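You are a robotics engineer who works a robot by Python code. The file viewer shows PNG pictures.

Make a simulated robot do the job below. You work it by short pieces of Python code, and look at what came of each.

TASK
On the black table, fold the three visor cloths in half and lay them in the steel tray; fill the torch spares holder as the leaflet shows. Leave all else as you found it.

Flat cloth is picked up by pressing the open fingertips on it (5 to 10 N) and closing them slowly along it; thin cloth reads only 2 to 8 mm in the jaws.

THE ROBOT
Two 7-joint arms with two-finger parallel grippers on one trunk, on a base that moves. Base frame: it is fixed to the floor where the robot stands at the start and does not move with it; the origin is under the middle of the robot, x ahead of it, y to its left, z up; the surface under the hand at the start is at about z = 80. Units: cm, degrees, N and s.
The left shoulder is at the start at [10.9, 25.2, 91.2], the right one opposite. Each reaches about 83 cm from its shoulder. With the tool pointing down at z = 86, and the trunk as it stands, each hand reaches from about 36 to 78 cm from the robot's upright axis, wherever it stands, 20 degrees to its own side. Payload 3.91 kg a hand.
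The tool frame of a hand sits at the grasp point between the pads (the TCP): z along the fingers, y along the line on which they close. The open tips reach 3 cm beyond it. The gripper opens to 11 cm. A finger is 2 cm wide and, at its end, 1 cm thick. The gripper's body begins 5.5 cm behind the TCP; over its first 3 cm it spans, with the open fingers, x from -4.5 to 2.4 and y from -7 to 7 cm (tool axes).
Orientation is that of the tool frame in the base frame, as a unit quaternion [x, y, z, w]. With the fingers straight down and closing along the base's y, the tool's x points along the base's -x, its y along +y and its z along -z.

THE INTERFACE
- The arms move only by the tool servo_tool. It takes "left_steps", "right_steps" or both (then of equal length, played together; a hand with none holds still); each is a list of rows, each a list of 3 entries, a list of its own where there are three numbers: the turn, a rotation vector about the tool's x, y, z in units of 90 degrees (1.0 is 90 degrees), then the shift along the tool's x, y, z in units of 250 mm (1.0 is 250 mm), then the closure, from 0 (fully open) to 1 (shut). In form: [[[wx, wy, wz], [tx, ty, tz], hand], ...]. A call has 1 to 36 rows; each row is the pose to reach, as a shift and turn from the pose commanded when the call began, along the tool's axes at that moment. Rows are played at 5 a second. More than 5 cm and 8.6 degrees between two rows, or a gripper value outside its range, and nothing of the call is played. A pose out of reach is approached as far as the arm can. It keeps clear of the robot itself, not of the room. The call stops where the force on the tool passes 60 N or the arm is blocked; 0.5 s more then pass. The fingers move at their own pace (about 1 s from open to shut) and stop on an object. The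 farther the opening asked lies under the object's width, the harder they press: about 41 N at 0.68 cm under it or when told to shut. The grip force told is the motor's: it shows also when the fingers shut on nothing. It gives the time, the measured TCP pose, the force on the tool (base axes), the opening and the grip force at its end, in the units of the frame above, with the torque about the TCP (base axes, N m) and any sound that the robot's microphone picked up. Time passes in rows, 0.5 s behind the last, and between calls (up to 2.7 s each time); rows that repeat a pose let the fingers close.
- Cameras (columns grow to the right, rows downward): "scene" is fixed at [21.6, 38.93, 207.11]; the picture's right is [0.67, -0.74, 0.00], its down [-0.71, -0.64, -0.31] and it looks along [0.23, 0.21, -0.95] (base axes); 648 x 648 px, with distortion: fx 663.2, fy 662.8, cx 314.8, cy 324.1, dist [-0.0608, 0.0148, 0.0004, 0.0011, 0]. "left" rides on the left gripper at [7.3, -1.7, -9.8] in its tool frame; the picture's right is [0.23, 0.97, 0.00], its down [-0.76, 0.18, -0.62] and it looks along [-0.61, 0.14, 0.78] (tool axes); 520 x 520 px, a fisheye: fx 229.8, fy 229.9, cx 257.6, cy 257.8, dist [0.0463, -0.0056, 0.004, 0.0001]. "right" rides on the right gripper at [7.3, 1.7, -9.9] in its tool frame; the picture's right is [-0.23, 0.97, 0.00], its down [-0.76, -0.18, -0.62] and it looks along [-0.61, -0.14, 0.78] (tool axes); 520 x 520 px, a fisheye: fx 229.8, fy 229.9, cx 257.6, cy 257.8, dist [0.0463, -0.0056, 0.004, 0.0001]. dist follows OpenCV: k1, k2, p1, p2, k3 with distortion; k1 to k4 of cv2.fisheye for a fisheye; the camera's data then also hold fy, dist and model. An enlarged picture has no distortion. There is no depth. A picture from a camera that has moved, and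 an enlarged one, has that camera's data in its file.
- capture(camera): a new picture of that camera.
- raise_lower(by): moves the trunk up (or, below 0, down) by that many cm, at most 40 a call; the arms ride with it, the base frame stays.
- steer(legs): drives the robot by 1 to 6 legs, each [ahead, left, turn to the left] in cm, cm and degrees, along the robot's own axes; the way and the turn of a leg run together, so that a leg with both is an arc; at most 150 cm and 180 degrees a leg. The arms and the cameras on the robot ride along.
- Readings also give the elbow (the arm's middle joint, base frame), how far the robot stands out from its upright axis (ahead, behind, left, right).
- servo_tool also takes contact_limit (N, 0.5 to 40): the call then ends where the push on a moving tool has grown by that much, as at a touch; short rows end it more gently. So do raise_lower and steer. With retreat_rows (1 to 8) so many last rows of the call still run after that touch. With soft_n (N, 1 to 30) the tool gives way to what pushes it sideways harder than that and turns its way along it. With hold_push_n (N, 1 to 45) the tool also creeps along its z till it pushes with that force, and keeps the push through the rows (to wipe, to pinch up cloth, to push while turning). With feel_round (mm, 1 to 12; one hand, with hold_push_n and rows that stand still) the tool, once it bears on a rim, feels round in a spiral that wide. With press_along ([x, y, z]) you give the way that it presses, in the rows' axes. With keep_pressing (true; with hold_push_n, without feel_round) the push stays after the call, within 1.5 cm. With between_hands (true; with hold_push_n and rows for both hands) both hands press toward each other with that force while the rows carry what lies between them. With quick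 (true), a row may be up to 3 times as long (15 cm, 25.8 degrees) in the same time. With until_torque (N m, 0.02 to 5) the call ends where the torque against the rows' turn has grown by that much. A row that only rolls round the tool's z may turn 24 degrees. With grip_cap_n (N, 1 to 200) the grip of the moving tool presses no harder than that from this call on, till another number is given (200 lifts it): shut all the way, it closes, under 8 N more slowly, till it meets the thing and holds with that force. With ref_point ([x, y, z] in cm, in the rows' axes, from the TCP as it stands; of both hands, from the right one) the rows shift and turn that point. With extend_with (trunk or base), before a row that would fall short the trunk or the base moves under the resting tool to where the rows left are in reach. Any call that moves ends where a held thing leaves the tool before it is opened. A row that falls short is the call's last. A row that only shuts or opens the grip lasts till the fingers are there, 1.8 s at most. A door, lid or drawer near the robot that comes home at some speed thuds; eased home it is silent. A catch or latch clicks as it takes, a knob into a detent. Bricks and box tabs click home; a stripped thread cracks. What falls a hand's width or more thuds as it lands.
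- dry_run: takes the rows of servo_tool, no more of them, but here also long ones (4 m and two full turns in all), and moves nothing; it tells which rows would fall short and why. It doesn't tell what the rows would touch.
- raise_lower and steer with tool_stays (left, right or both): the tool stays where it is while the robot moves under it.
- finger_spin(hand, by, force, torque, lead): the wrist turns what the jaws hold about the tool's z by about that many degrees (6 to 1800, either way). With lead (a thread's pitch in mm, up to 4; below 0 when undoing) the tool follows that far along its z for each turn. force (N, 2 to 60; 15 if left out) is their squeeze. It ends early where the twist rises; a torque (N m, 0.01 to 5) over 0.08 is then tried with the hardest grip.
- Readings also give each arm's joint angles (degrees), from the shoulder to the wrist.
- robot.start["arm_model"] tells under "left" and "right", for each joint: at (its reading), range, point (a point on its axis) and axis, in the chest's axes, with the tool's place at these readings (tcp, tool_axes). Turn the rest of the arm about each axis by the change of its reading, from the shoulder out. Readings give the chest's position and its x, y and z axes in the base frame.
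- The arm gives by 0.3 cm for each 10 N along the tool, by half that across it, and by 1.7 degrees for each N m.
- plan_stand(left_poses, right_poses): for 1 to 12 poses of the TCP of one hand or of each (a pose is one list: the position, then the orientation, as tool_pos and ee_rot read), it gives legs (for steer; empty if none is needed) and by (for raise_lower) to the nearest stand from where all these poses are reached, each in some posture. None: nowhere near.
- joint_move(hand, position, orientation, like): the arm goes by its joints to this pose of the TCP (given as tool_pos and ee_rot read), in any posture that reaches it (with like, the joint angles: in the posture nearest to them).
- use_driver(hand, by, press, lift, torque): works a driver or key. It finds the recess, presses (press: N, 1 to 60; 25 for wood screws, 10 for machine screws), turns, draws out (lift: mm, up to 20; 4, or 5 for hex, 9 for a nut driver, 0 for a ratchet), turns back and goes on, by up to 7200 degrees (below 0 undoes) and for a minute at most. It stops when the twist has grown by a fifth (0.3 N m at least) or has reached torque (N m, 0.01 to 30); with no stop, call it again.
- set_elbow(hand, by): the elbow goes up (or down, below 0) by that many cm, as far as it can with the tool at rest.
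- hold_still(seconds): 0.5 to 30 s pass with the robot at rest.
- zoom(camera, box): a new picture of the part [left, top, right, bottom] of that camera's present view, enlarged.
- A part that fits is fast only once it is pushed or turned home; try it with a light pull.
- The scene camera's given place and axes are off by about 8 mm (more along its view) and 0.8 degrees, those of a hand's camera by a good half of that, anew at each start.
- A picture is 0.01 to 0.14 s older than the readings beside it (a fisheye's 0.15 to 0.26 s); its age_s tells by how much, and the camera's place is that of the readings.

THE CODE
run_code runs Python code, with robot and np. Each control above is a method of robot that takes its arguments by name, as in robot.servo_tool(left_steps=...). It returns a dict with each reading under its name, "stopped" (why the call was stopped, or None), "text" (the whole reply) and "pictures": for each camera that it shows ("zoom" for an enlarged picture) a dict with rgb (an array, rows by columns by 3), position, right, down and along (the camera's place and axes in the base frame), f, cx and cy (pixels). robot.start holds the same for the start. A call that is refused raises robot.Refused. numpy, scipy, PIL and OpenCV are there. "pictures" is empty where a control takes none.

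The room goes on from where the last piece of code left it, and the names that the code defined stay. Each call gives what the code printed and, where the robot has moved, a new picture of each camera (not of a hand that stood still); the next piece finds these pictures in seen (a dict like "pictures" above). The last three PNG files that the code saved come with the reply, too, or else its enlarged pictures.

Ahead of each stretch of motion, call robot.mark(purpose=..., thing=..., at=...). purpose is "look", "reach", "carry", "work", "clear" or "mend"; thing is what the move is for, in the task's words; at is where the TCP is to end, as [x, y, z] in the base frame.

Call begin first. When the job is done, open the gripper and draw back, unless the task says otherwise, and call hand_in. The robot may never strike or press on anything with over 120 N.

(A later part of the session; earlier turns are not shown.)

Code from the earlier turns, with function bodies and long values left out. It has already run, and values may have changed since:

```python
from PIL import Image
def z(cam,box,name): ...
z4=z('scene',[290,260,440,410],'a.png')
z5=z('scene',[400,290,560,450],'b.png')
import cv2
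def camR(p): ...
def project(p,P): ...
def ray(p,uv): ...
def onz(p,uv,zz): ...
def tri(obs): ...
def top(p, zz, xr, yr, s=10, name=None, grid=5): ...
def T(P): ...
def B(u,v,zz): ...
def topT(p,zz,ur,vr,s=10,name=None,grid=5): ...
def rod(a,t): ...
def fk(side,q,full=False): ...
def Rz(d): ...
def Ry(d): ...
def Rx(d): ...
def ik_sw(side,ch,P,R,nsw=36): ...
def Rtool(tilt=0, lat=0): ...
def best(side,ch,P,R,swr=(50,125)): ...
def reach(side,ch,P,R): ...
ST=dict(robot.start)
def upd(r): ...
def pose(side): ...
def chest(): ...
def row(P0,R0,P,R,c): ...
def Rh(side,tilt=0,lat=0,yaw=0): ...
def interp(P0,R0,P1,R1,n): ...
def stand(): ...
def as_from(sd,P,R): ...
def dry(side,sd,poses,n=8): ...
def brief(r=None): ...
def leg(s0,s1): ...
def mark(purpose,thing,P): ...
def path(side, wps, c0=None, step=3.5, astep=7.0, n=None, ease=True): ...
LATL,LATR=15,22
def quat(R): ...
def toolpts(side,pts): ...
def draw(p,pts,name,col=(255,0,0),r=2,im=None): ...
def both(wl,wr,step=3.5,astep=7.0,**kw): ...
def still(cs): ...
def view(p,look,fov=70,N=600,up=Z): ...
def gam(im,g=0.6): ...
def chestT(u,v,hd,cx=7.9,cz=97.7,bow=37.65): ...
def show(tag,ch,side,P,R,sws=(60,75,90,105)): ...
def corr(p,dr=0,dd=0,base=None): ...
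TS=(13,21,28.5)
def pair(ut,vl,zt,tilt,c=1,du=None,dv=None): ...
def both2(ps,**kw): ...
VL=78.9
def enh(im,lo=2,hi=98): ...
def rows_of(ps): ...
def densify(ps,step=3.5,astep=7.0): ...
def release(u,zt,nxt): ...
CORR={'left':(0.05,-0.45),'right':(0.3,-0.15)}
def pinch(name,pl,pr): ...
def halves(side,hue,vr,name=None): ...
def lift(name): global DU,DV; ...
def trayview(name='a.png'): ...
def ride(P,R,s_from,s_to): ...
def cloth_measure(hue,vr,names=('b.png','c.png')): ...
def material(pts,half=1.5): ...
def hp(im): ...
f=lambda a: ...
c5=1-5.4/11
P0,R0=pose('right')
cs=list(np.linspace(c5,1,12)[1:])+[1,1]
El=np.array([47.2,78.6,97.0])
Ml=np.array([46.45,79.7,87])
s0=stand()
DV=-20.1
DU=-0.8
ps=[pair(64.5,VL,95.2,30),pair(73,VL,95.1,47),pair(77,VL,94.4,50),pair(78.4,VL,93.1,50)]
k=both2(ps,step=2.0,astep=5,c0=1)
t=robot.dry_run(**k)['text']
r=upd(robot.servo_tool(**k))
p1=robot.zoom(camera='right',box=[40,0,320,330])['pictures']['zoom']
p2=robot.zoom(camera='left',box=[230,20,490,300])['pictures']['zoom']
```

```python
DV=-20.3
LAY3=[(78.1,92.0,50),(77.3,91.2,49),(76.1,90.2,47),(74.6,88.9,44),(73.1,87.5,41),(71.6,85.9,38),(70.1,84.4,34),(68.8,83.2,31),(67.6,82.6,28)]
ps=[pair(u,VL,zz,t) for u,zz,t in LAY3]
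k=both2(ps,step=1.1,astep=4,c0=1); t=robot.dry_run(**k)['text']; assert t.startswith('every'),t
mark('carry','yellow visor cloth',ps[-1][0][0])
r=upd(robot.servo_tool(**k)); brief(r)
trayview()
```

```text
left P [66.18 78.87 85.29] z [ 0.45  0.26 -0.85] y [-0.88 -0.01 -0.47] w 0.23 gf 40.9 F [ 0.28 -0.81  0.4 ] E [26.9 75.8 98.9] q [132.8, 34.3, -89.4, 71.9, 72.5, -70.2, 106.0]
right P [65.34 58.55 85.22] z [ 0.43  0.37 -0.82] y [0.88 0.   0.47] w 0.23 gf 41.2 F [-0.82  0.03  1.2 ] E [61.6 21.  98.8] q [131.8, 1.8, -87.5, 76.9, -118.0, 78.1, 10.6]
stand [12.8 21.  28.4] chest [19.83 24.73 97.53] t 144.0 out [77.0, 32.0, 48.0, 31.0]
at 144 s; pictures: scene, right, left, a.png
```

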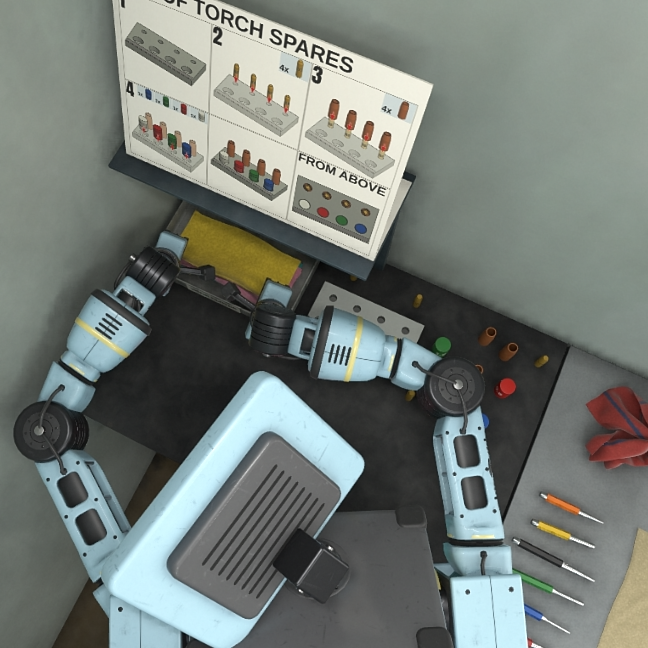

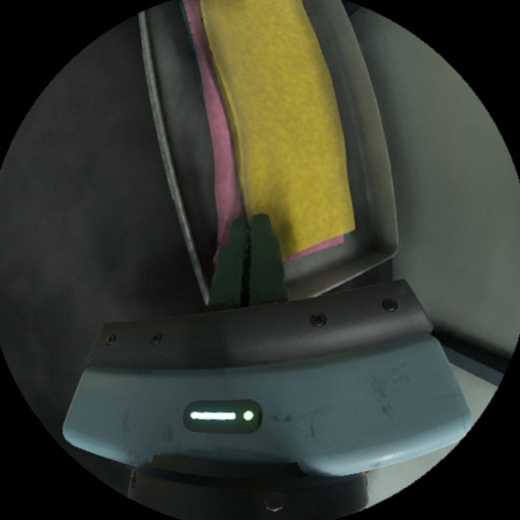

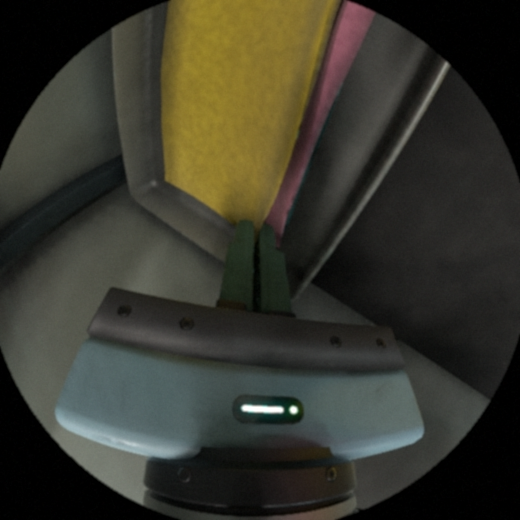

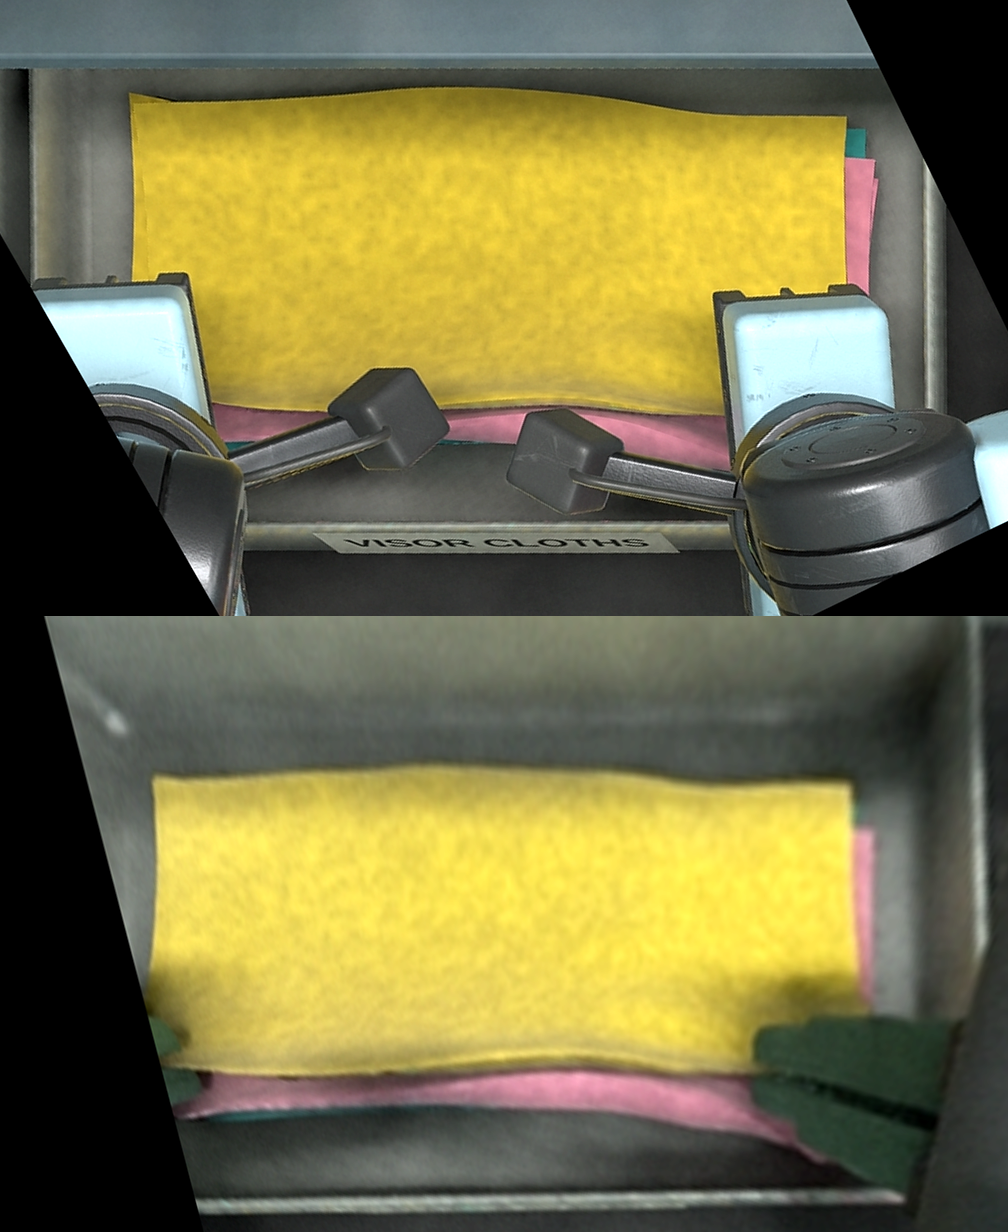

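```python
# scene-frame estimates from the first enlarged pictures (foot centre, top centre)
feet={'T2':(z4,(544,191),(560,158)),'T4':(z4,(511,592),(525,572)),'T3':(z5,(556,297),(588,274)),
'N1':(z5,(338,203),(366,170)),'N2':(z5,(423,262),(454,232)),'N3':(z5,(286,348),(313,321)),'N4':(z5,(128,483),(149,461)),
'green':(z5,(157,244),(173,220)),'white':(z5,(198,409),(217,389)),'red':(z5,(409,406),(434,387)),'blue':(z5,(304,545),(325,529))}
SP={}
for k_,(p,f_,t_) in feet.items():
    F=onz(p,f_,80); d=ray(p,t_); o=p['position']; s=((F-o)[:2]@d[:2])/(d[:2]@d[:2]); SP[k_]=T(F)
    print(k_,T(F)[:2],'height',round((o+s*d)[2]-80,2))
SP['T1']=T(onz(z4,(274,75),80)); print('T1',SP['T1'])
hs=[(186,165),(289,211),(392,258),(497,305)]; hb=[(132,272),(236,320),(340,368),(446,416)]
print([T(onz(z4,h,81.8))[:2] for h in hs],[T(onz(z4,h,81.8))[:2] for h in hb])
rng=np.linalg.norm(onz(z4,(340,368),81.8)-z4['position']); dep=(onz(z4,(340,368),81.8)-z4['position'])@z4['along']; print('cm/px',dep/z4['f'], 'small',35*dep/z4['f'],'big',72*dep/z4['f'],'tip',30*dep/z4['f'])
dep=(onz(z5,(217,389),84.5)-z5['position'])@z5['along']; print('tub',63.5*dep/z5['f'],'nozzle top',41*dep/z5['f'],'body',49*dep/z5['f'])
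TILT=30
def Rp(tilt=TILT,yaw=0): return Rz(yaw)@Ry(-tilt)@np.diag([1.,-1,-1])
for sd in [(12.8,21,28.4),(6,22,28.4),(6,23,25)]:
    print(sd); ch=chestT(*sd)
    for nm,P in [('T1',[79.5,45.8,85.6]),('T1up',[79.5,45.8,90]),('T3',[79,5,85.6]),('blue',[62,12,85.3]),('N4',[61,21,86]),('h1',[73,47.5,91]),('b4',[67.3,32,86])]:
        c=[(q.round(),E.round()) for sw,q,mg,E in ik_sw('right',ch,P,Rp(),24) if sw==90 and q[1]<95 and q[5]>0]
        print('  ',nm,round(reach('right',ch,P,Rp()),1),*(c[0] if c else ['-']))
```

```text
T2 [81.75 32.62] height 4.55
T4 [63.38 26.39] height 4.36
T3 [80.83  5.83] height 4.59
N1 [80.67 17.3 ] height 5.53
N2 [79.65 12.39] height 5.4
N3 [72.6  16.89] height 5.54
N4 [63.03 21.3 ] height 5.62
green [74.75 24.64] height 4.28
white [67.89 19.63] height 4.53
red [72.51 10.42] height 4.32
blue [63.94 12.53] height 4.33
T1 [81.55 46.58 80.  ]
[array([74.94, 48.17]), array([74.97, 42.88]), array([74.95, 37.63]), array([74.97, 32.35])] [array([69.09, 48.16]), array([69.09, 42.86]), array([69.08, 37.61]), array([69.11, 32.34])]
cm/px 0.04567324515251736 small 1.5985635803381077 big 3.2884736509812496 tip 1.3701973545755208
tub 2.996067986864087 nozzle top 1.9344690938807492 body 2.311926478052603
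(12.8, 21, 28.4)
   T1 56.5 [ 133.   12.  -88.   68. -117.   91.   83.] [64. 16. 99.]
   T1up 57.1 [ 136.   11.  -86.   65. -114.   94.   80.] [ 64.  16. 102.]
   T3 36.8 [ 162.   82. -117.  121. -110.   82.   68.] [ 55. -22. 100.]
   blue 21.9 -
   N4 26.2 [ 136.   51.  -84.  143. -104.  108.  116.] [ 65.  -7. 100.]
   h1 54.7 [ 137.    9.  -85.   74. -113.  100.   90.] [ 63.  17. 102.]
   b4 38.3 [ 134.   35.  -86.  118. -111.  104.  107.] [ 66.   2. 100.]
(6, 22, 28.4)
   T1 60.5 [ 133.    9.  -89.   50. -116.   84.   70.] [57. 18. 99.]
   T1up 61.0 [ 136.    8.  -88.   47. -114.   87.   67.] [ 56.  19. 102.]
   T3 43.5 [ 149.   77. -105.  106. -109.   78.   58.] [ 50. -19. 100.]
   blue 27.8 [ 148.   77. -100.  140. -109.   93.   90.] [ 50. -19. 100.]
   N4 30.8 [ 137.   57.  -88.  134. -109.  101.  101.] [ 57.  -9. 100.]
   h1 58.0 [ 137.    9.  -86.   62. -114.   94.   78.] [ 56.  18. 102.]
   b4 42.3 [ 134.   39.  -88.  108. -113.   98.   95.] [ 59.   1. 100.]
(6, 23, 25)
   T1 61.4 [ 133.    4.  -88.   45. -115.   83.   67.] [55. 19. 99.]
   T1up 61.9 [ 136.    2.  -87.   42. -114.   85.   64.] [ 54.  20. 102.]
   T3 44.6 [ 143.   72. -100.  103. -109.   77.   57.] [ 50. -18.  99.]
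   blue 28.8 [ 143.   73.  -96.  138. -110.   92.   88.] [ 49. -19. 100.]
   N4 31.8 [ 136.   54.  -88.  132. -109.  100.  100.] [ 56.  -9. 100.]
   h1 58.8 [ 137.    5.  -86.   58. -114.   93.   76.] [ 55.  18. 102.]
   b4 43.2 [ 134.   35.  -87.  106. -113.   97.   94.] [ 58.   1. 100.]
at 144 s; pictures: none, as the robot has not moved
```

```python
HS=(6.5,22,28.4)
CT=1-3.0/11
nxt=((np.array([63,73,92.]),Rh('left',10,LATL),0.7),(np.array([68,44,94.]),Rp(),CT))
mid=((np.array([63.5,76.5,90.5]),Rh('left',18,LATL),0.78),(np.array([64,55,92.5]),Rz(-15)@Rh('right',24,LATR),0.8))
ps=release(67.0,82.6,[mid,nxt]); print(len(ps))
k=rows_of(ps); t=robot.dry_run(**k)['text']; print(t)
for p in ps[7:]:
    (Pl,Rl,_),(Pr,Rr,_)=p
    print('Rwrist',(Pr-19*Rr[:,2]).round(1),'Rcam',(Pr+Rr@[8,1.7,-11]).round(1),'Lcam',(Pl+Rl@[8,-1.7,-11]).round(1),'low',min((Pr+Rr@[x,y,-5.5])[2] for x in(-4.5,2.4) for y in(-7,7)).round(1))
```

```text
22
every row is in reach
Rwrist [ 55.3  50.9 105.9] Rcam [ 58.7  61.3 102.6] Lcam [61.5 67.7 98.4] low 90.1
Rwrist [ 55.2  50.5 106.8] Rcam [ 59.5  60.6 103.5] Lcam [61.8 67.1 98.7] low 91.0
Rwrist [ 55.2  50.2 107.7] Rcam [ 60.3  59.9 104.4] Lcam [62.1 66.5 98.9] low 91.9
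Rwrist [ 55.2  50.  108.6] Rcam [ 61.2  59.2 105.2] Lcam [62.5 65.9 99.2] low 92.8
Rwrist [ 55.3  49.4 108.7] Rcam [ 62.2  57.9 105.6] Lcam [62.5 65.6 99.3] low 92.9
Rwrist [ 55.4  48.8 108.7] Rcam [ 63.2  56.6 105.9] Lcam [62.6 65.3 99.5] low 93.1
Rwrist [ 55.5  48.2 108.9] Rcam [ 64.1  55.2 106.2] Lcam [62.7 65.  99.6] low 93.3
Rwrist [ 55.7  47.7 109. ] Rcam [ 65.   53.8 106.5] Lcam [62.7 64.7 99.7] low 93.6
Rwrist [ 55.9  47.1 109.1] Rcam [ 65.8  52.3 106.7] Lcam [62.8 64.3 99.9] low 93.9
Rwrist [ 56.2  46.6 109.3] Rcam [ 66.6  50.7 106.9] Lcam [ 62.9  64.  100. ] low 94.2
Rwrist [ 56.5  46.1 109.5] Rcam [ 67.3  49.1 107.1] Lcam [ 62.9  63.7 100.2] low 94.6
Rwrist [ 56.9  45.6 109.7] Rcam [ 68.   47.4 107.3] Lcam [ 63.   63.4 100.3] low 95.1
Rwrist [ 57.4  45.1 109.9] Rcam [ 68.5  45.7 107.4] Lcam [ 63.1  63.1 100.4] low 95.5
Rwrist [ 57.9  44.6 110.2] Rcam [ 69.   44.  107.5] Lcam [ 63.1  62.7 100.6] low 96.0
Rwrist [ 58.5  44.  110.5] Rcam [ 69.4  42.3 107.5] Lcam [ 63.2  62.4 100.7] low 96.5
at 144 s; pictures: scene
```

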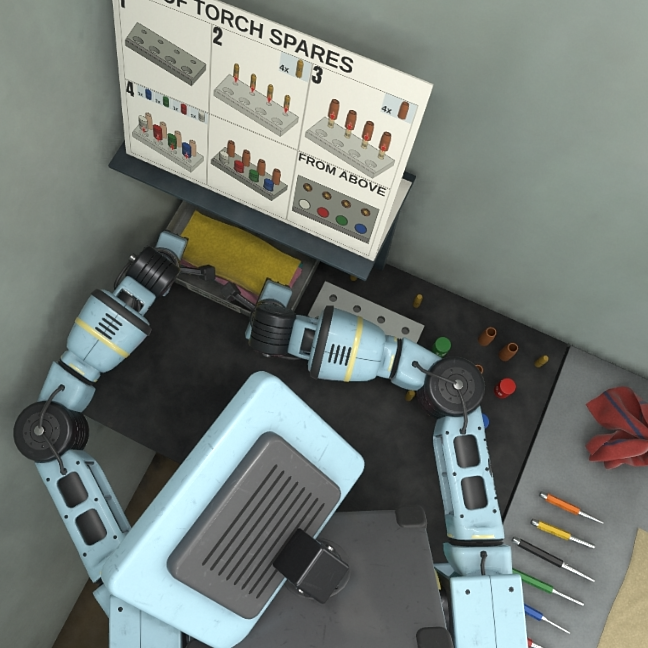

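```python
mark('clear','yellow visor cloth',nxt[1][0])
r=upd(robot.servo_tool(**k)); brief(r); assert not r['stopped']
VIEWS=[]
def snap(tag,boxes=()):
    p=robot.capture(camera='right')['pictures']['right']
    d=dict(tag=tag,full=p,P=pose('right')[0],R=pose('right')[1],w=ST['right_grip_width'],q=list(ST['right_joint angles']),z=[robot.zoom(camera='right',box=b)['pictures']['zoom'] for b in boxes])
    VIEWS.append(d); return d
d=snap('v0',[[100,20,420,300]]); Image.fromarray(d['z'][0]['rgb']).save('b.png')
s0=stand(); mark('reach','contact tip',ride(*pose('right'),s0,HS)[0])
r=upd(robot.steer(legs=[leg(s0,HS)])); brief(r)
d=snap('v1',[[100,20,420,300]]); Image.fromarray(d['z'][0]['rgb']).save('c.png')
zs=robot.zoom(camera='scene',box=[160,200,310,320])['pictures']['zoom']
Image.fromarray(enh(topT(zs,80.7,(62,84),(52,88),28,None,0))).save('a.png')
```

```text
left P [63.06 73.05 91.97] z [ 0.17  0.26 -0.95] y [-0.99  0.01 -0.17] w 3.33 gf 0.1 F [-0.06 -0.19  0.1 ] E [ 29.9  72.5 104.3] q [142.7, 26.2, -91.6, 68.1, 83.6, -93.6, 103.0]
right P [67.96 43.94 94.  ] z [ 0.5   0.   -0.87] y [-0. -1. -0.] w 3.13 gf 0.0 F [-1.07 -0.1   1.6 ] E [ 63.4  13.7 106.2] q [144.8, 14.3, -87.9, 89.2, -103.1, 102.9, 99.9]
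stand [12.8 21.  28.4] chest [19.81 24.73 97.58] t 149.2 out [73.0, 32.0, 44.0, 37.0]
left P [56.79 74.02 91.96] z [ 0.17  0.26 -0.95] y [-0.99  0.01 -0.17] w 3.33 gf 0.1 F [ 0.01 -0.32  0.1 ] E [ 23.6  73.5 104.3] q [142.7, 26.2, -91.6, 68.1, 83.6, -93.6, 103.0]
right P [61.72 44.92 94.  ] z [ 0.5   0.   -0.87] y [-0. -1. -0.] w 3.13 gf 0.1 F [-1.22 -0.27  1.4 ] E [ 57.1  14.8 106.2] q [144.8, 14.2, -87.9, 89.1, -103.1, 102.9, 99.8]
stand [ 6.8 21.5 28.9] chest [13.57 25.69 97.58] t 150.7 out [73.0, 32.0, 44.0, 37.0]
at 151 s; pictures: scene, right, left, b.png, c.png, a.png
```

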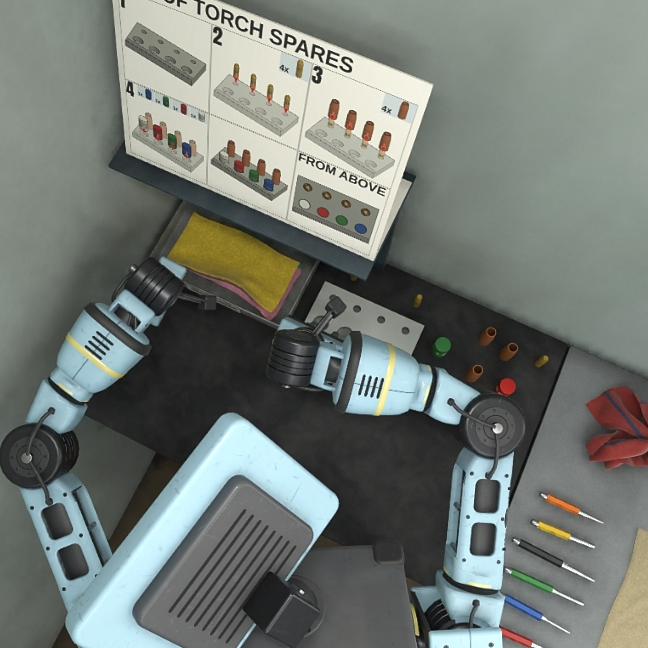

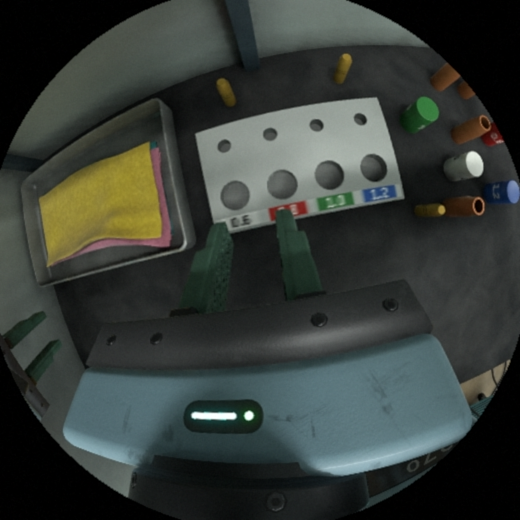

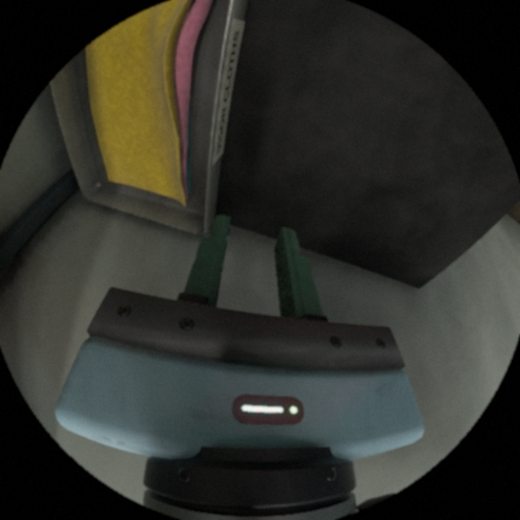

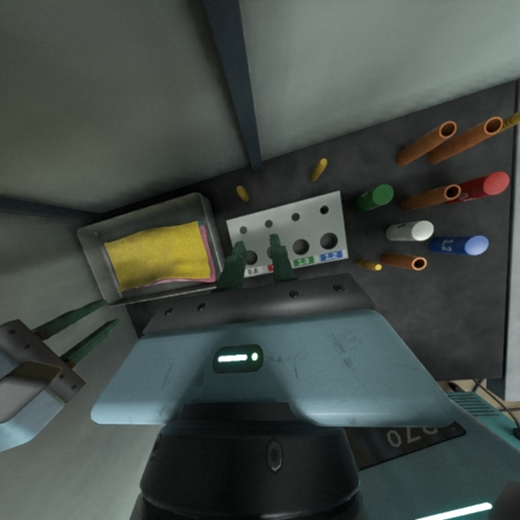

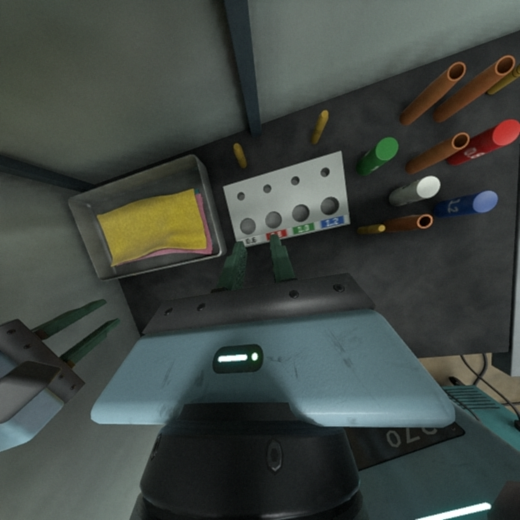

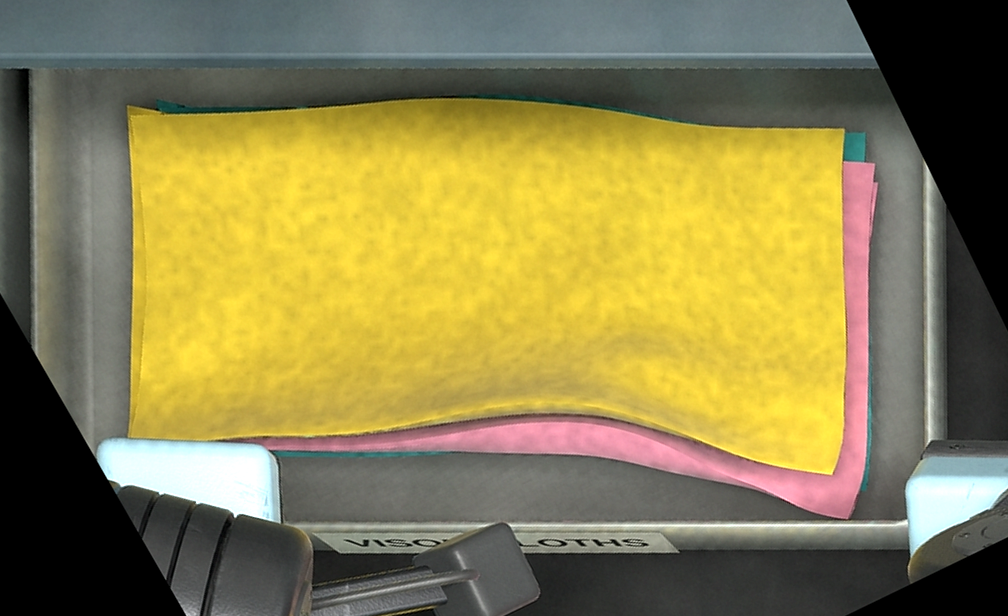

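```python
pL=robot.zoom(camera='left',box=[70,0,260,230])['pictures']['zoom']; pR=robot.zoom(camera='right',box=[20,110,210,300])['pictures']['zoom']
pR2=robot.zoom(camera='right',box=[90,180,200,290])['pictures']['zoom']; pL2=robot.zoom(camera='left',box=[140,0,250,110])['pictures']['zoom']
Image.fromarray(np.vstack([np.hstack([enh(pL['rgb']),enh(pR['rgb'])]),np.hstack([enh(pL2['rgb']),enh(pR2['rgb'])])])).save('a.png')
```

```text
at 151 s; pictures: a.png
```

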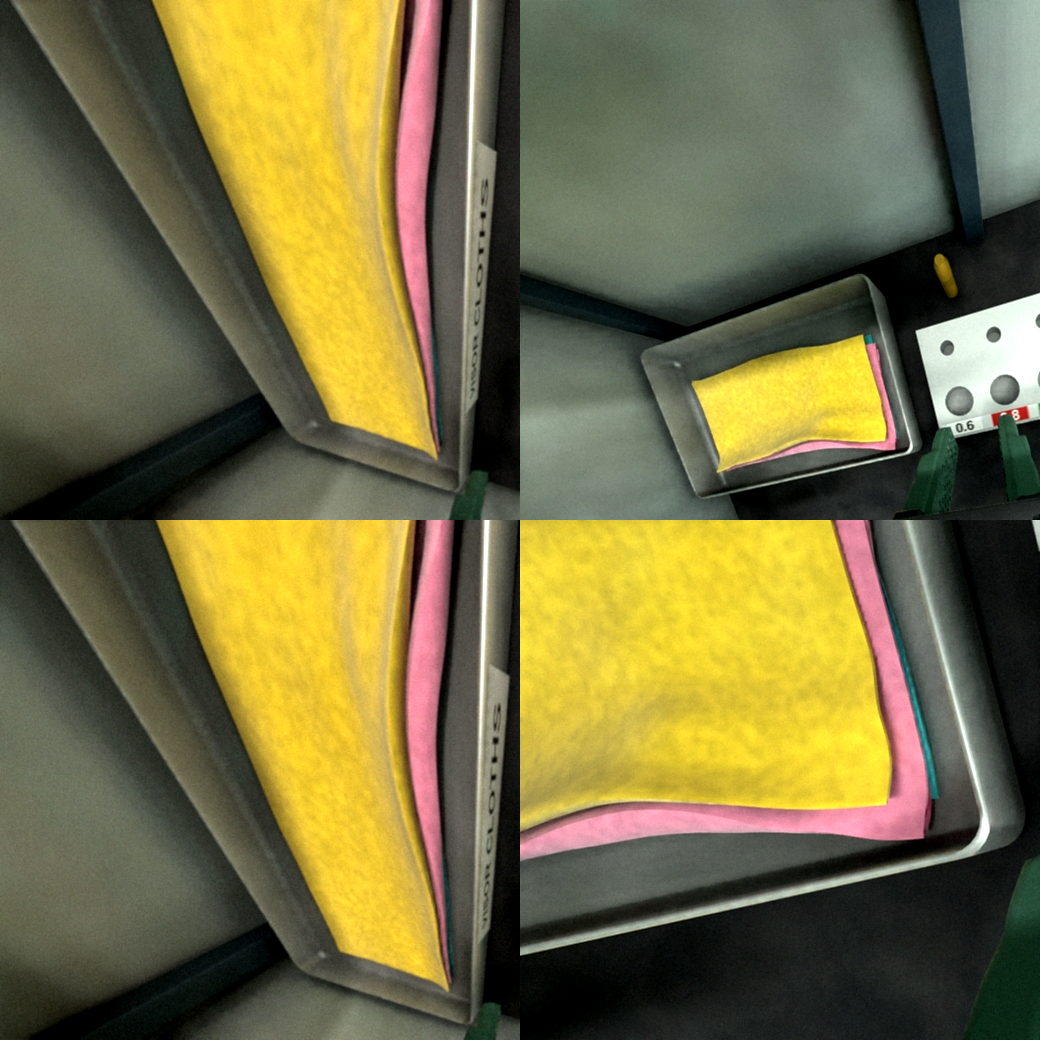

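```python
pR=robot.zoom(camera='right',box=[30,130,180,280])['pictures']['zoom']
pS=robot.zoom(camera='scene',box=[170,205,305,320])['pictures']['zoom']
def bp(im,s1=1.5,s2=5):
    g=np.log(im[...,:2].astype(np.float32).mean(2)+5); d=cv2.GaussianBlur(g,(0,0),s1)-cv2.GaussianBlur(g,(0,0),s2)
    return np.clip(d/np.sqrt(cv2.GaussianBlur(d*d,(0,0),8)+1e-6),-2.5,2.5)
a=bp(topT(pS,81,(62,84),(52,88),20,None,0)); b=bp(topT(pR,81,(62,84),(52,88),20,None,0))
for uu in (78,75,72.5,71,70):
    o=[]
    for vv in (81,77,73,70,68,66,63,60):
        i,j=int((84-uu)*20),int((88-vv)*20); h=14; w=24
        m=cv2.matchTemplate(b[i-h-10:i+h+70,max(j-w-60,0):j+w+60],a[i-h:i+h,j-w:j+w],cv2.TM_CCOEFF_NORMED); _,mx,_,loc=cv2.minMaxLoc(m)
        o.append('%5.2f,%5.2f(%.2f)'%(-(loc[1]-10)/20,-(loc[0]-60)/20,mx))
    print(uu,*o)
print(T(pR['position']),T(pS['position']))
```

```text
78 -2.95,-0.70(0.90) -2.90,-0.70(0.89) -2.85,-0.65(0.87) -2.80,-0.60(0.89) -2.80,-0.55(0.91) -2.75,-0.55(0.92) -2.70,-0.55(0.91) -2.65,-0.50(0.91)
75 -2.90,-0.75(0.87) -2.90,-1.00(0.91) -2.85,-0.95(0.91) -2.80,-0.90(0.91) -2.75,-0.80(0.84) -2.70,-0.65(0.92) -2.65,-0.65(0.90) -2.60,-0.60(0.90)
72.5 -2.85,-0.75(0.79) -2.80,-1.05(0.91) -2.75,-1.00(0.87) -2.70,-0.85(0.87) -2.65,-0.80(0.80) -2.65,-0.70(0.83) -2.60,-0.70(0.91) -2.55,-0.60(0.88)
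71 -2.85,-0.80(0.83) -2.80,-0.90(0.82) -2.75,-0.65(0.68) -2.70,-0.50(0.60) -0.40, 3.00(0.43) -2.70,-0.15(0.68) -2.60,-0.45(0.64) -2.55,-0.55(0.84)
70 -2.85,-0.65(0.73) -2.80,-0.65(0.53) -2.75,-0.40(0.73) -2.80, 0.05(0.85) -2.95, 0.95(0.80) -2.75, 0.10(0.66) -2.60,-0.30(0.81) -2.55,-0.40(0.91)
[ 63.11  43.16 106.04] [ 31.66  31.3  207.11]
at 151 s; pictures: 215_zoom.png, 216_zoom.png
```

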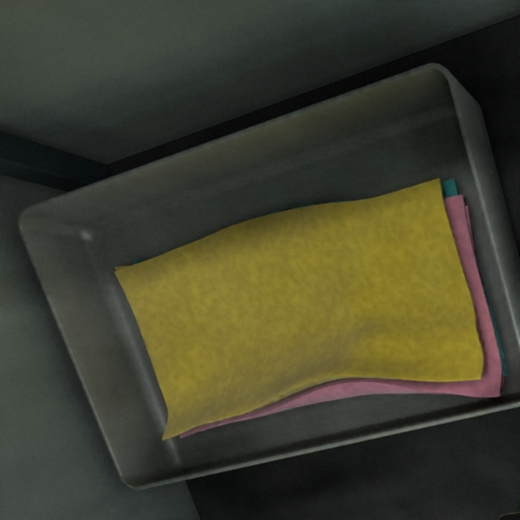

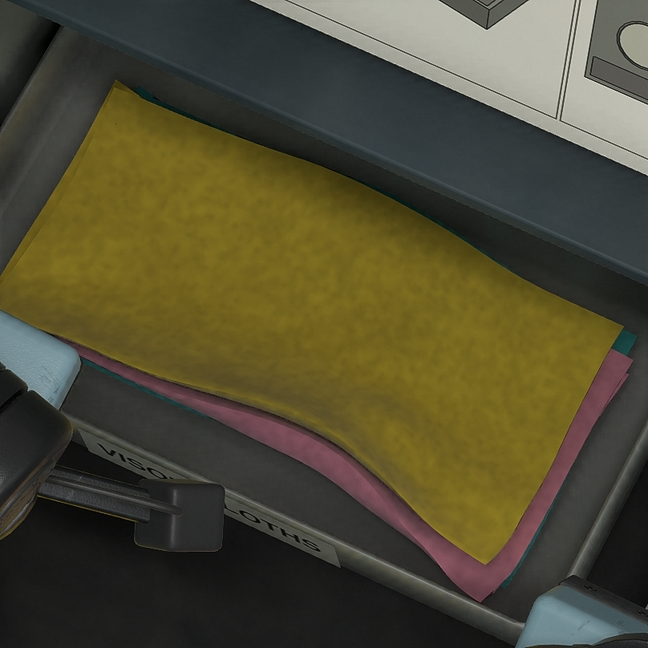

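```python
pL=robot.zoom(camera='left',box=[70,0,260,230])['pictures']['zoom']; Lf=robot.capture(camera='left')['pictures']['left']
q=corr(pL,*CORR['left'],base=Lf)
for nm,uv,hs_ in (('fold top',(380,170),(82.5,83.3)),('fold top',(385,80),(82.5,83.3)),('flap foot',(345,120),(81,)),('pink edge',(437,100),(80.8,)),('rim',(474,100),(83.2,)),('left fold corner',(438,459),(81,)),('far left',(330,420),(81,))):
    print(nm,*[T(onz(q,uv,h)) for h in hs_])
Image.fromarray(enh(topT(q,81,(58,84),(56,88),26,None,2))).save('a.png')
```

```text
fold top [67.31 65.04 82.5 ] [66.83 65.   83.3 ]
fold top [66.61 62.92 82.5 ] [66.16 62.97 83.3 ]
flap foot [69.59 64.09 81.  ]
pink edge [65.32 62.8  80.8 ]
rim [62.88 62.71 83.2 ]
left fold corner [66.07 82.63 81.  ]
far left [77.63 82.14 81.  ]
at 151 s; pictures: a.png
```

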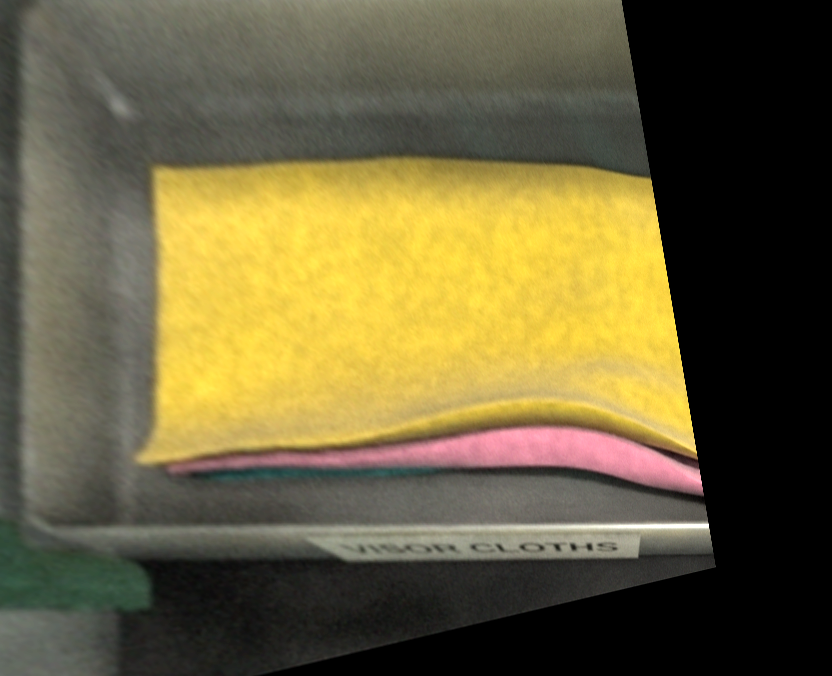

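```python
def ltip(u,v,zt,tilt=28,c=1): p=pair(u,v,zt,tilt,c)[0]; return p
wp=[ltip(66,70,88.5,22,0.92),ltip(71,67.2,85.5),ltip(71.8,67,83.2),ltip(71.5,67,82.1)]
rows=path('left',wp,step=1.8,astep=5); t=robot.dry_run(left_steps=rows)['text']; assert t.startswith('every'),t
mark('reach','yellow visor cloth',wp[-1][0])
r=upd(robot.servo_tool(left_steps=rows)); brief(r); assert not r['stopped']
wp=[ltip(69,67,82.0),ltip(66.8,67,81.75)]
mark('work','yellow visor cloth',wp[-1][0])
r=upd(robot.servo_tool(left_steps=path('left',wp,step=0.6,c0=1,ease=False),contact_limit=5)); brief(r)
pL=robot.zoom(camera='left',box=[130,20,400,300])['pictures']['zoom']; pR=robot.zoom(camera='right',box=[30,130,200,300])['pictures']['zoom']
Image.fromarray(np.hstack([enh(pL['rgb']),enh(pR['rgb'])])).save('a.png')
```

```text
left P [70.06 66.99 84.77] z [ 0.45  0.26 -0.85] y [-0.88  0.   -0.47] w 0.0 gf 31.8 F [-0.11 -0.38  0.3 ] E [31.  66.4 99.3] q [132.8, 8.8, -91.6, 51.1, 71.8, -70.2, 110.9]
right P [61.64 44.95 94.01] z [ 0.5   0.   -0.87] y [-0. -1. -0.] w 3.13 gf 0.1 F [-1.17 -0.08  1.6 ] E [ 57.1  14.8 106.2] q [144.8, 14.2, -88.0, 89.2, -103.2, 102.8, 99.8]
stand [ 6.7 21.5 28.9] chest [13.48 25.71 97.64] t 153.5 out [80.0, 32.0, 35.0, 37.0]
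left P [65.4  67.05 84.38] z [ 0.45  0.26 -0.85] y [-0.88 -0.   -0.47] w 0.0 gf 31.8 F [ 0.3 -0.4  0.7] E [27.3 71.1 99.8] q [133.9, 19.2, -93.2, 70.3, 70.4, -72.0, 120.2]
right P [61.65 44.93 94.  ] z [ 0.5   0.   -0.87] y [-0. -1. -0.] w 3.13 gf 0.1 F [-1.03 -0.32  1.4 ] E [ 57.1  14.8 106.2] q [144.7, 14.2, -88.0, 89.2, -103.2, 102.8, 99.8]
stand [ 6.7 21.5 28.9] chest [13.47 25.69 97.68] t 155.9 out [76.0, 32.0, 41.0, 37.0]
at 156 s; pictures: scene, left, a.png
```

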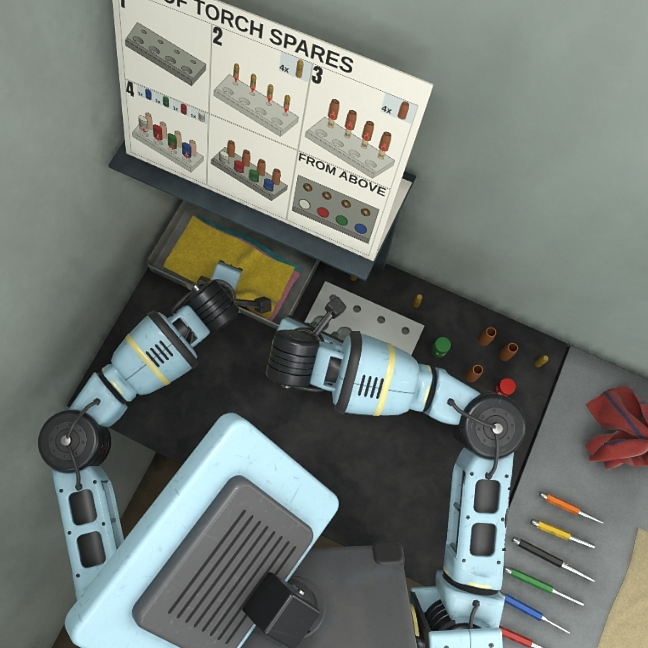

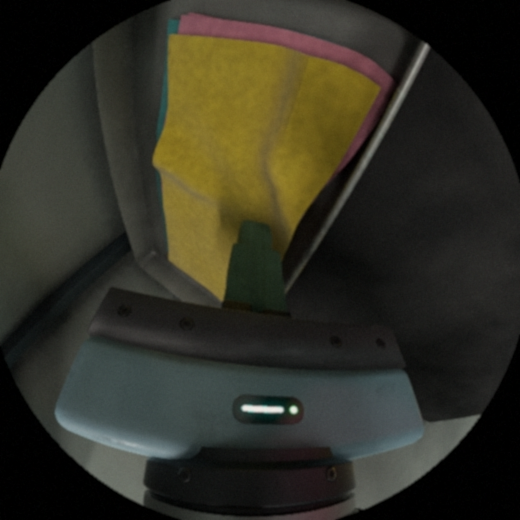

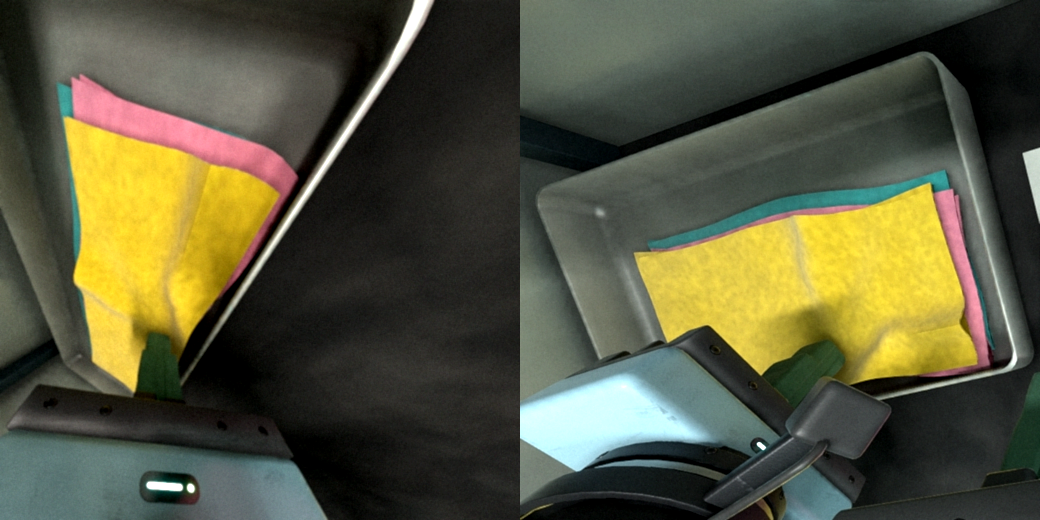

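```python
def heightmap(pR,pS,off,name='a.png',ur=(62,84),vr=(52,88)):
    s=20; hs_=np.arange(80,85.01,0.15); sc_=[]
    qR=dict(pR); qR['position']=pR['position']+B(off[0],off[1],0)
    for h in hs_:
        a=bp(topT(pS,h,ur,vr,s,None,0)); b=bp(topT(qR,h,ur,vr,s,None,0))
        best=None
        for di in (-3,0,3):
            c=cv2.GaussianBlur(a*np.roll(b,di,0),(0,0),11); best=c if best is None else np.maximum(best,c)
        sc_.append(best)
    sc_=np.array(sc_); H=hs_[sc_.argmax(0)]; C=sc_.max(0)
    im=cv2.applyColorMap(np.clip((H-80)/4*255,0,255).astype(np.uint8),cv2.COLORMAP_JET)[...,::-1].copy(); im[C<0.42]=0
    Image.fromarray(np.vstack([im,enh(topT(pS,81,ur,vr,s,None,0))])).save(name)
    for uu in np.arange(79,64,-1.5): print('%4.1f'%uu,' '.join(('%4.1f'%(H[int((ur[1]-uu)*s),int((vr[1]-vv)*s)]-80) if C[int((ur[1]-uu)*s),int((vr[1]-vv)*s)]>0.42 else '   .') for vv in np.arange(82,57,-1.5)))
pR=robot.zoom(camera='right',box=[30,130,180,280])['pictures']['zoom']
pS=robot.zoom(camera='scene',box=[170,205,305,320])['pictures']['zoom']
heightmap(pR,pS,(2.75,0.8))
```

```text
79.0    .  0.0  0.0  0.2  0.3  0.5  0.0  0.8  0.9  0.6  0.5  1.1  1.4  0.0  0.0    .    .
77.5    .    .    .  1.1  1.2  1.2  1.2  1.2  1.4    .  2.4  2.9  2.7  1.2  1.4  2.3  1.8
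76.0    .  1.1  1.1  0.9  0.9  1.1  1.1  1.1  1.2    .  2.4  1.5  1.4  5.0  1.5  1.8  2.0
74.5    .  1.1  0.9  0.8  0.8  0.8  0.9  0.9  1.1    .  1.7  1.2  1.4  1.5  1.5  1.7  2.0
73.0    .    .    .  0.8  0.8  0.8    .    .    .    .    .  1.2  1.4  1.4  1.4  1.5  1.8
71.5    .    .    .    .  0.8  0.8    .    .    .    .    .  1.2  1.2  1.2  1.2  1.5  1.8
70.0    .    .    .    .  4.5    .    .    .    .    .    .  1.1  1.2  1.2    .    .  2.0
68.5    .    .    .    .    .    .    .    .    .    .    .  1.5  2.0    .    .    .    .
67.0    .    .    .    .    .    .    .    .    .    .    .    .    .    .    .    .    .
65.5    .    .    .    .    .    .    .    .    .    .    .    .    .  1.1  1.2  1.2  2.1
at 156 s; pictures: a.png
```

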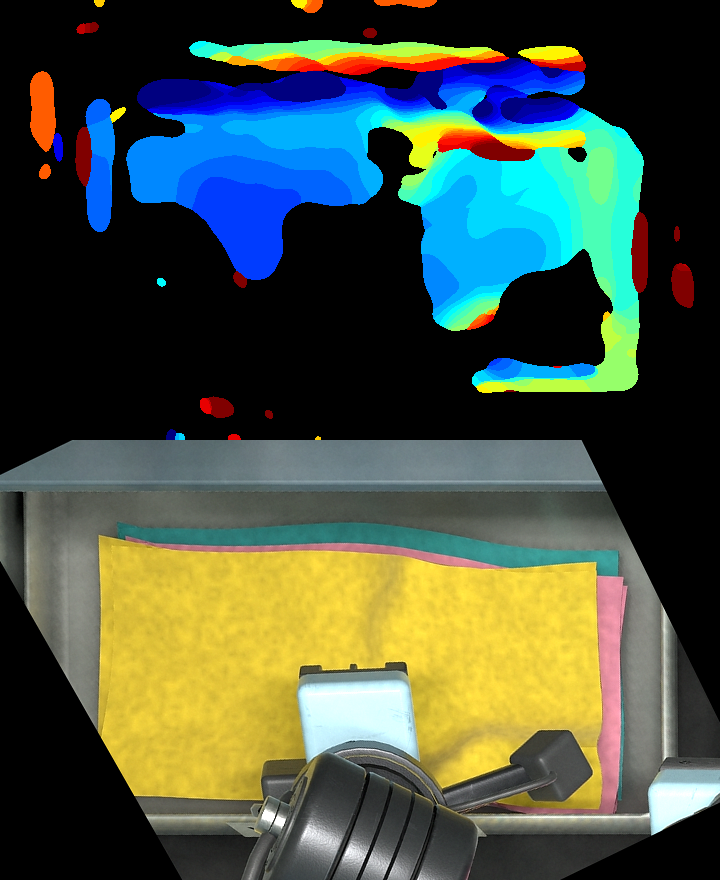

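```python
P0,R0=pose('left')
park=(np.array([57,74,92.]),Rh('left',10,LATL),0.7)
rows=[row(P0,R0,P0+d_,R0,1) for d_ in ([0.45,0,0],[0.9,0,0],[1.3,0,0],[1.35,0,0.3],[1.3,0,1.2],[1.0,0,2.8])]
Pa=P0+[1.0,0,2.8]
rows+=[row(P0,R0,p,R_,1-0.3*(i+1)/3/2) for i,(p,R_) in enumerate(interp(Pa,R0,[62.5,69.5,91],Rh('left',20,LATL),3))]
rows+=[row(P0,R0,p,R_,0.85-0.15*(i+1)/3) for i,(p,R_) in enumerate(interp(np.array([62.5,69.5,91]),Rh('left',20,LATL),park[0],park[1],3))]
t=robot.dry_run(left_steps=rows)['text']; assert t.startswith('every'),t
mark('clear','yellow visor cloth',park[0])
r=upd(robot.servo_tool(left_steps=rows)); brief(r)
pR=robot.zoom(camera='right',box=[30,130,180,280])['pictures']['zoom']
pS=robot.zoom(camera='scene',box=[170,205,305,320])['pictures']['zoom']
heightmap(pR,pS,(2.75,0.8))
pL=robot.zoom(camera='left',box=[70,0,260,230])['pictures']['zoom']
Image.fromarray(np.hstack([enh(pL['rgb']),enh(pR['rgb'])])).save('b.png')
```

```text
left P [56.99 74.03 92.03] z [ 0.17  0.26 -0.95] y [-0.98  0.   -0.18] w 3.28 gf 0.1 F [-0.1 -0.7  0.3] E [ 23.7  73.4 104.4] q [143.1, 25.9, -92.0, 67.6, 84.1, -93.1, 103.0]
right P [61.66 44.95 94.06] z [ 0.5   0.   -0.87] y [-0. -1. -0.] w 3.13 gf 0.0 F [-1.22 -0.27  1.9 ] E [ 57.1  14.8 106.2] q [145.0, 14.2, -87.8, 89.1, -103.1, 103.0, 99.7]
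stand [ 6.7 21.5 28.9] chest [13.55 25.71 97.5 ] t 158.7 out [74.0, 32.0, 44.0, 37.0]
79.0  0.8  0.0  0.5  0.6  0.8  0.2  0.3  0.3  1.4  1.5  0.0  0.2  0.8  0.3  0.5    .    .
77.5    .  1.2  1.2  1.2  1.4  1.4  1.4  1.4  1.4  2.4  2.6  2.1  1.8  1.5  1.7  2.0  2.0
76.0    .  1.2  1.2  1.1  1.1  1.1  1.2  1.2  1.2    .  2.4  1.7  1.5  5.0  1.7  2.0  2.1
74.5    .  1.2  1.1  0.9  0.9  0.9  0.9  1.1  1.2  1.8  1.8  1.4  1.4  1.4  1.5  1.8  2.1
73.0    .  1.2  1.1  0.9  0.9  0.9  0.9  0.9  1.1  1.5  1.4  1.4  1.2  1.2  1.4  1.7  2.0
71.5    .  1.1  0.9  0.9  0.9  0.9  0.9  0.9  1.1  1.2  1.4  1.2  1.2  1.2  1.4  1.7  2.0
70.0    .  1.2  1.1  0.9  0.9  0.9  0.9  0.9  1.1  1.1  1.1  1.2  1.2  1.2    .    .  2.0
68.5    .    .    .  1.1  1.1  1.1  1.1  1.1  1.2  1.2  1.2  1.8  2.1  2.1  1.7  1.7    .
67.0  2.1    .    .    .    .    .    .  0.3  0.5  0.6    .    .    .    .    .    .  2.3
65.5    .    .    .    .  1.8  2.0  2.1  2.3  2.0  2.3  3.8  1.4  1.2  0.9  1.1  1.1  2.0
at 159 s; pictures: scene, left, a.png, b.png
```

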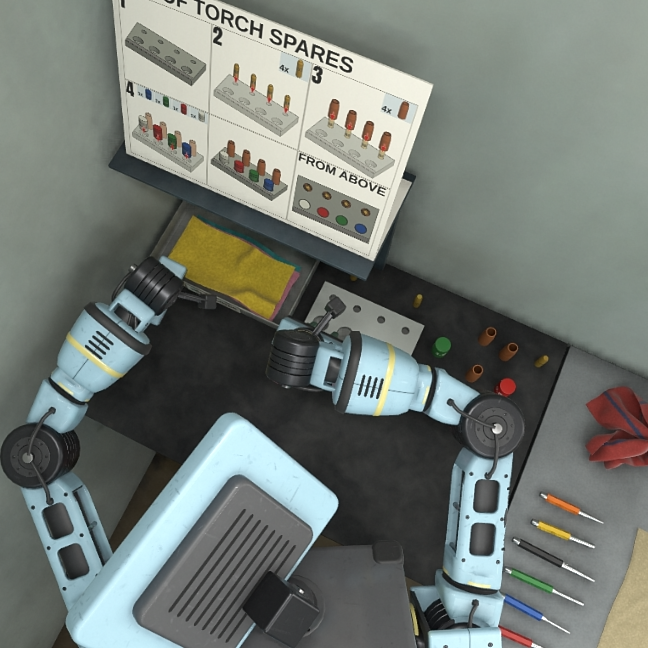

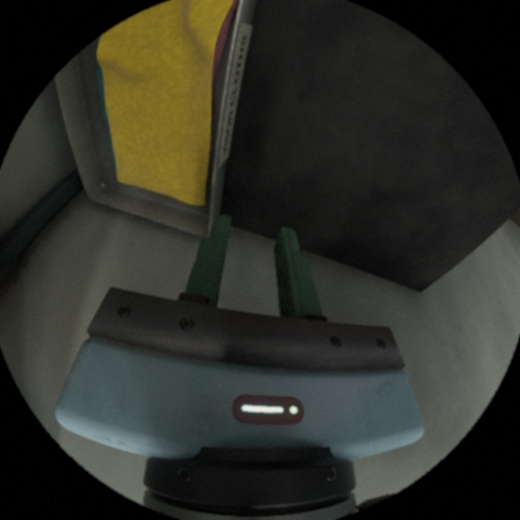

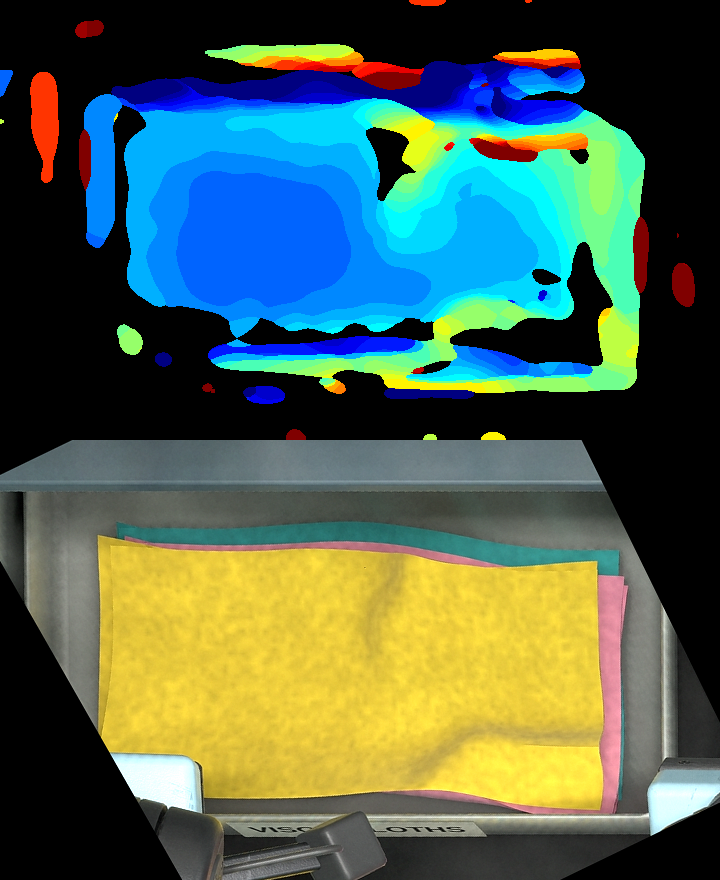

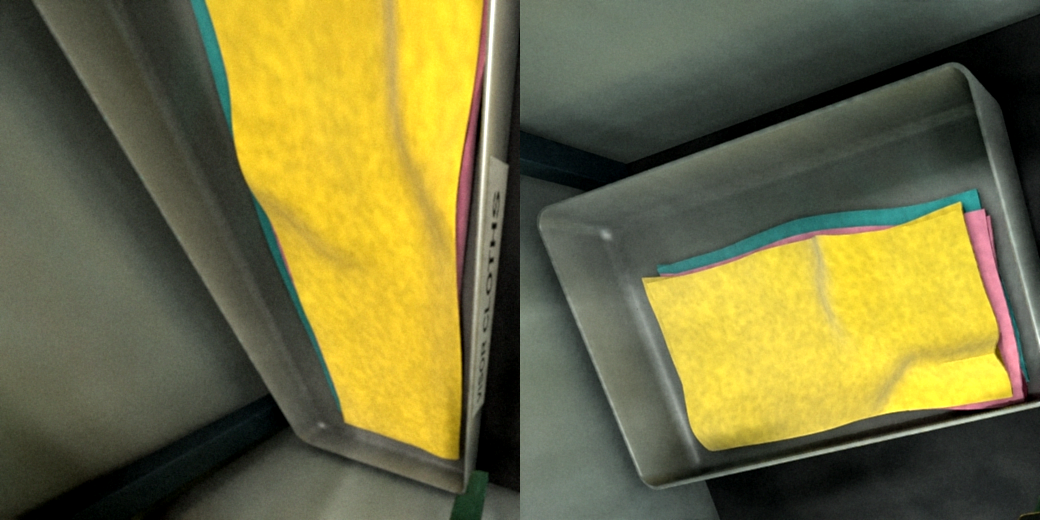

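```python
d=snap('v2',[[195,185,310,300],[190,85,300,245],[300,85,410,225],[195,60,275,140]])
Image.fromarray(enh(d['z'][0]['rgb'])).resize((1040,1040),Image.BICUBIC).save('a.png')
Image.fromarray(np.hstack([d['z'][1]['rgb'],d['z'][2]['rgb']])).save('b.png')
print(d['z'][0]['f'],d['z'][1]['f'],d['w'])
```

```text
989.7 593.6 3.13
at 159 s; pictures: a.png, b.png
```

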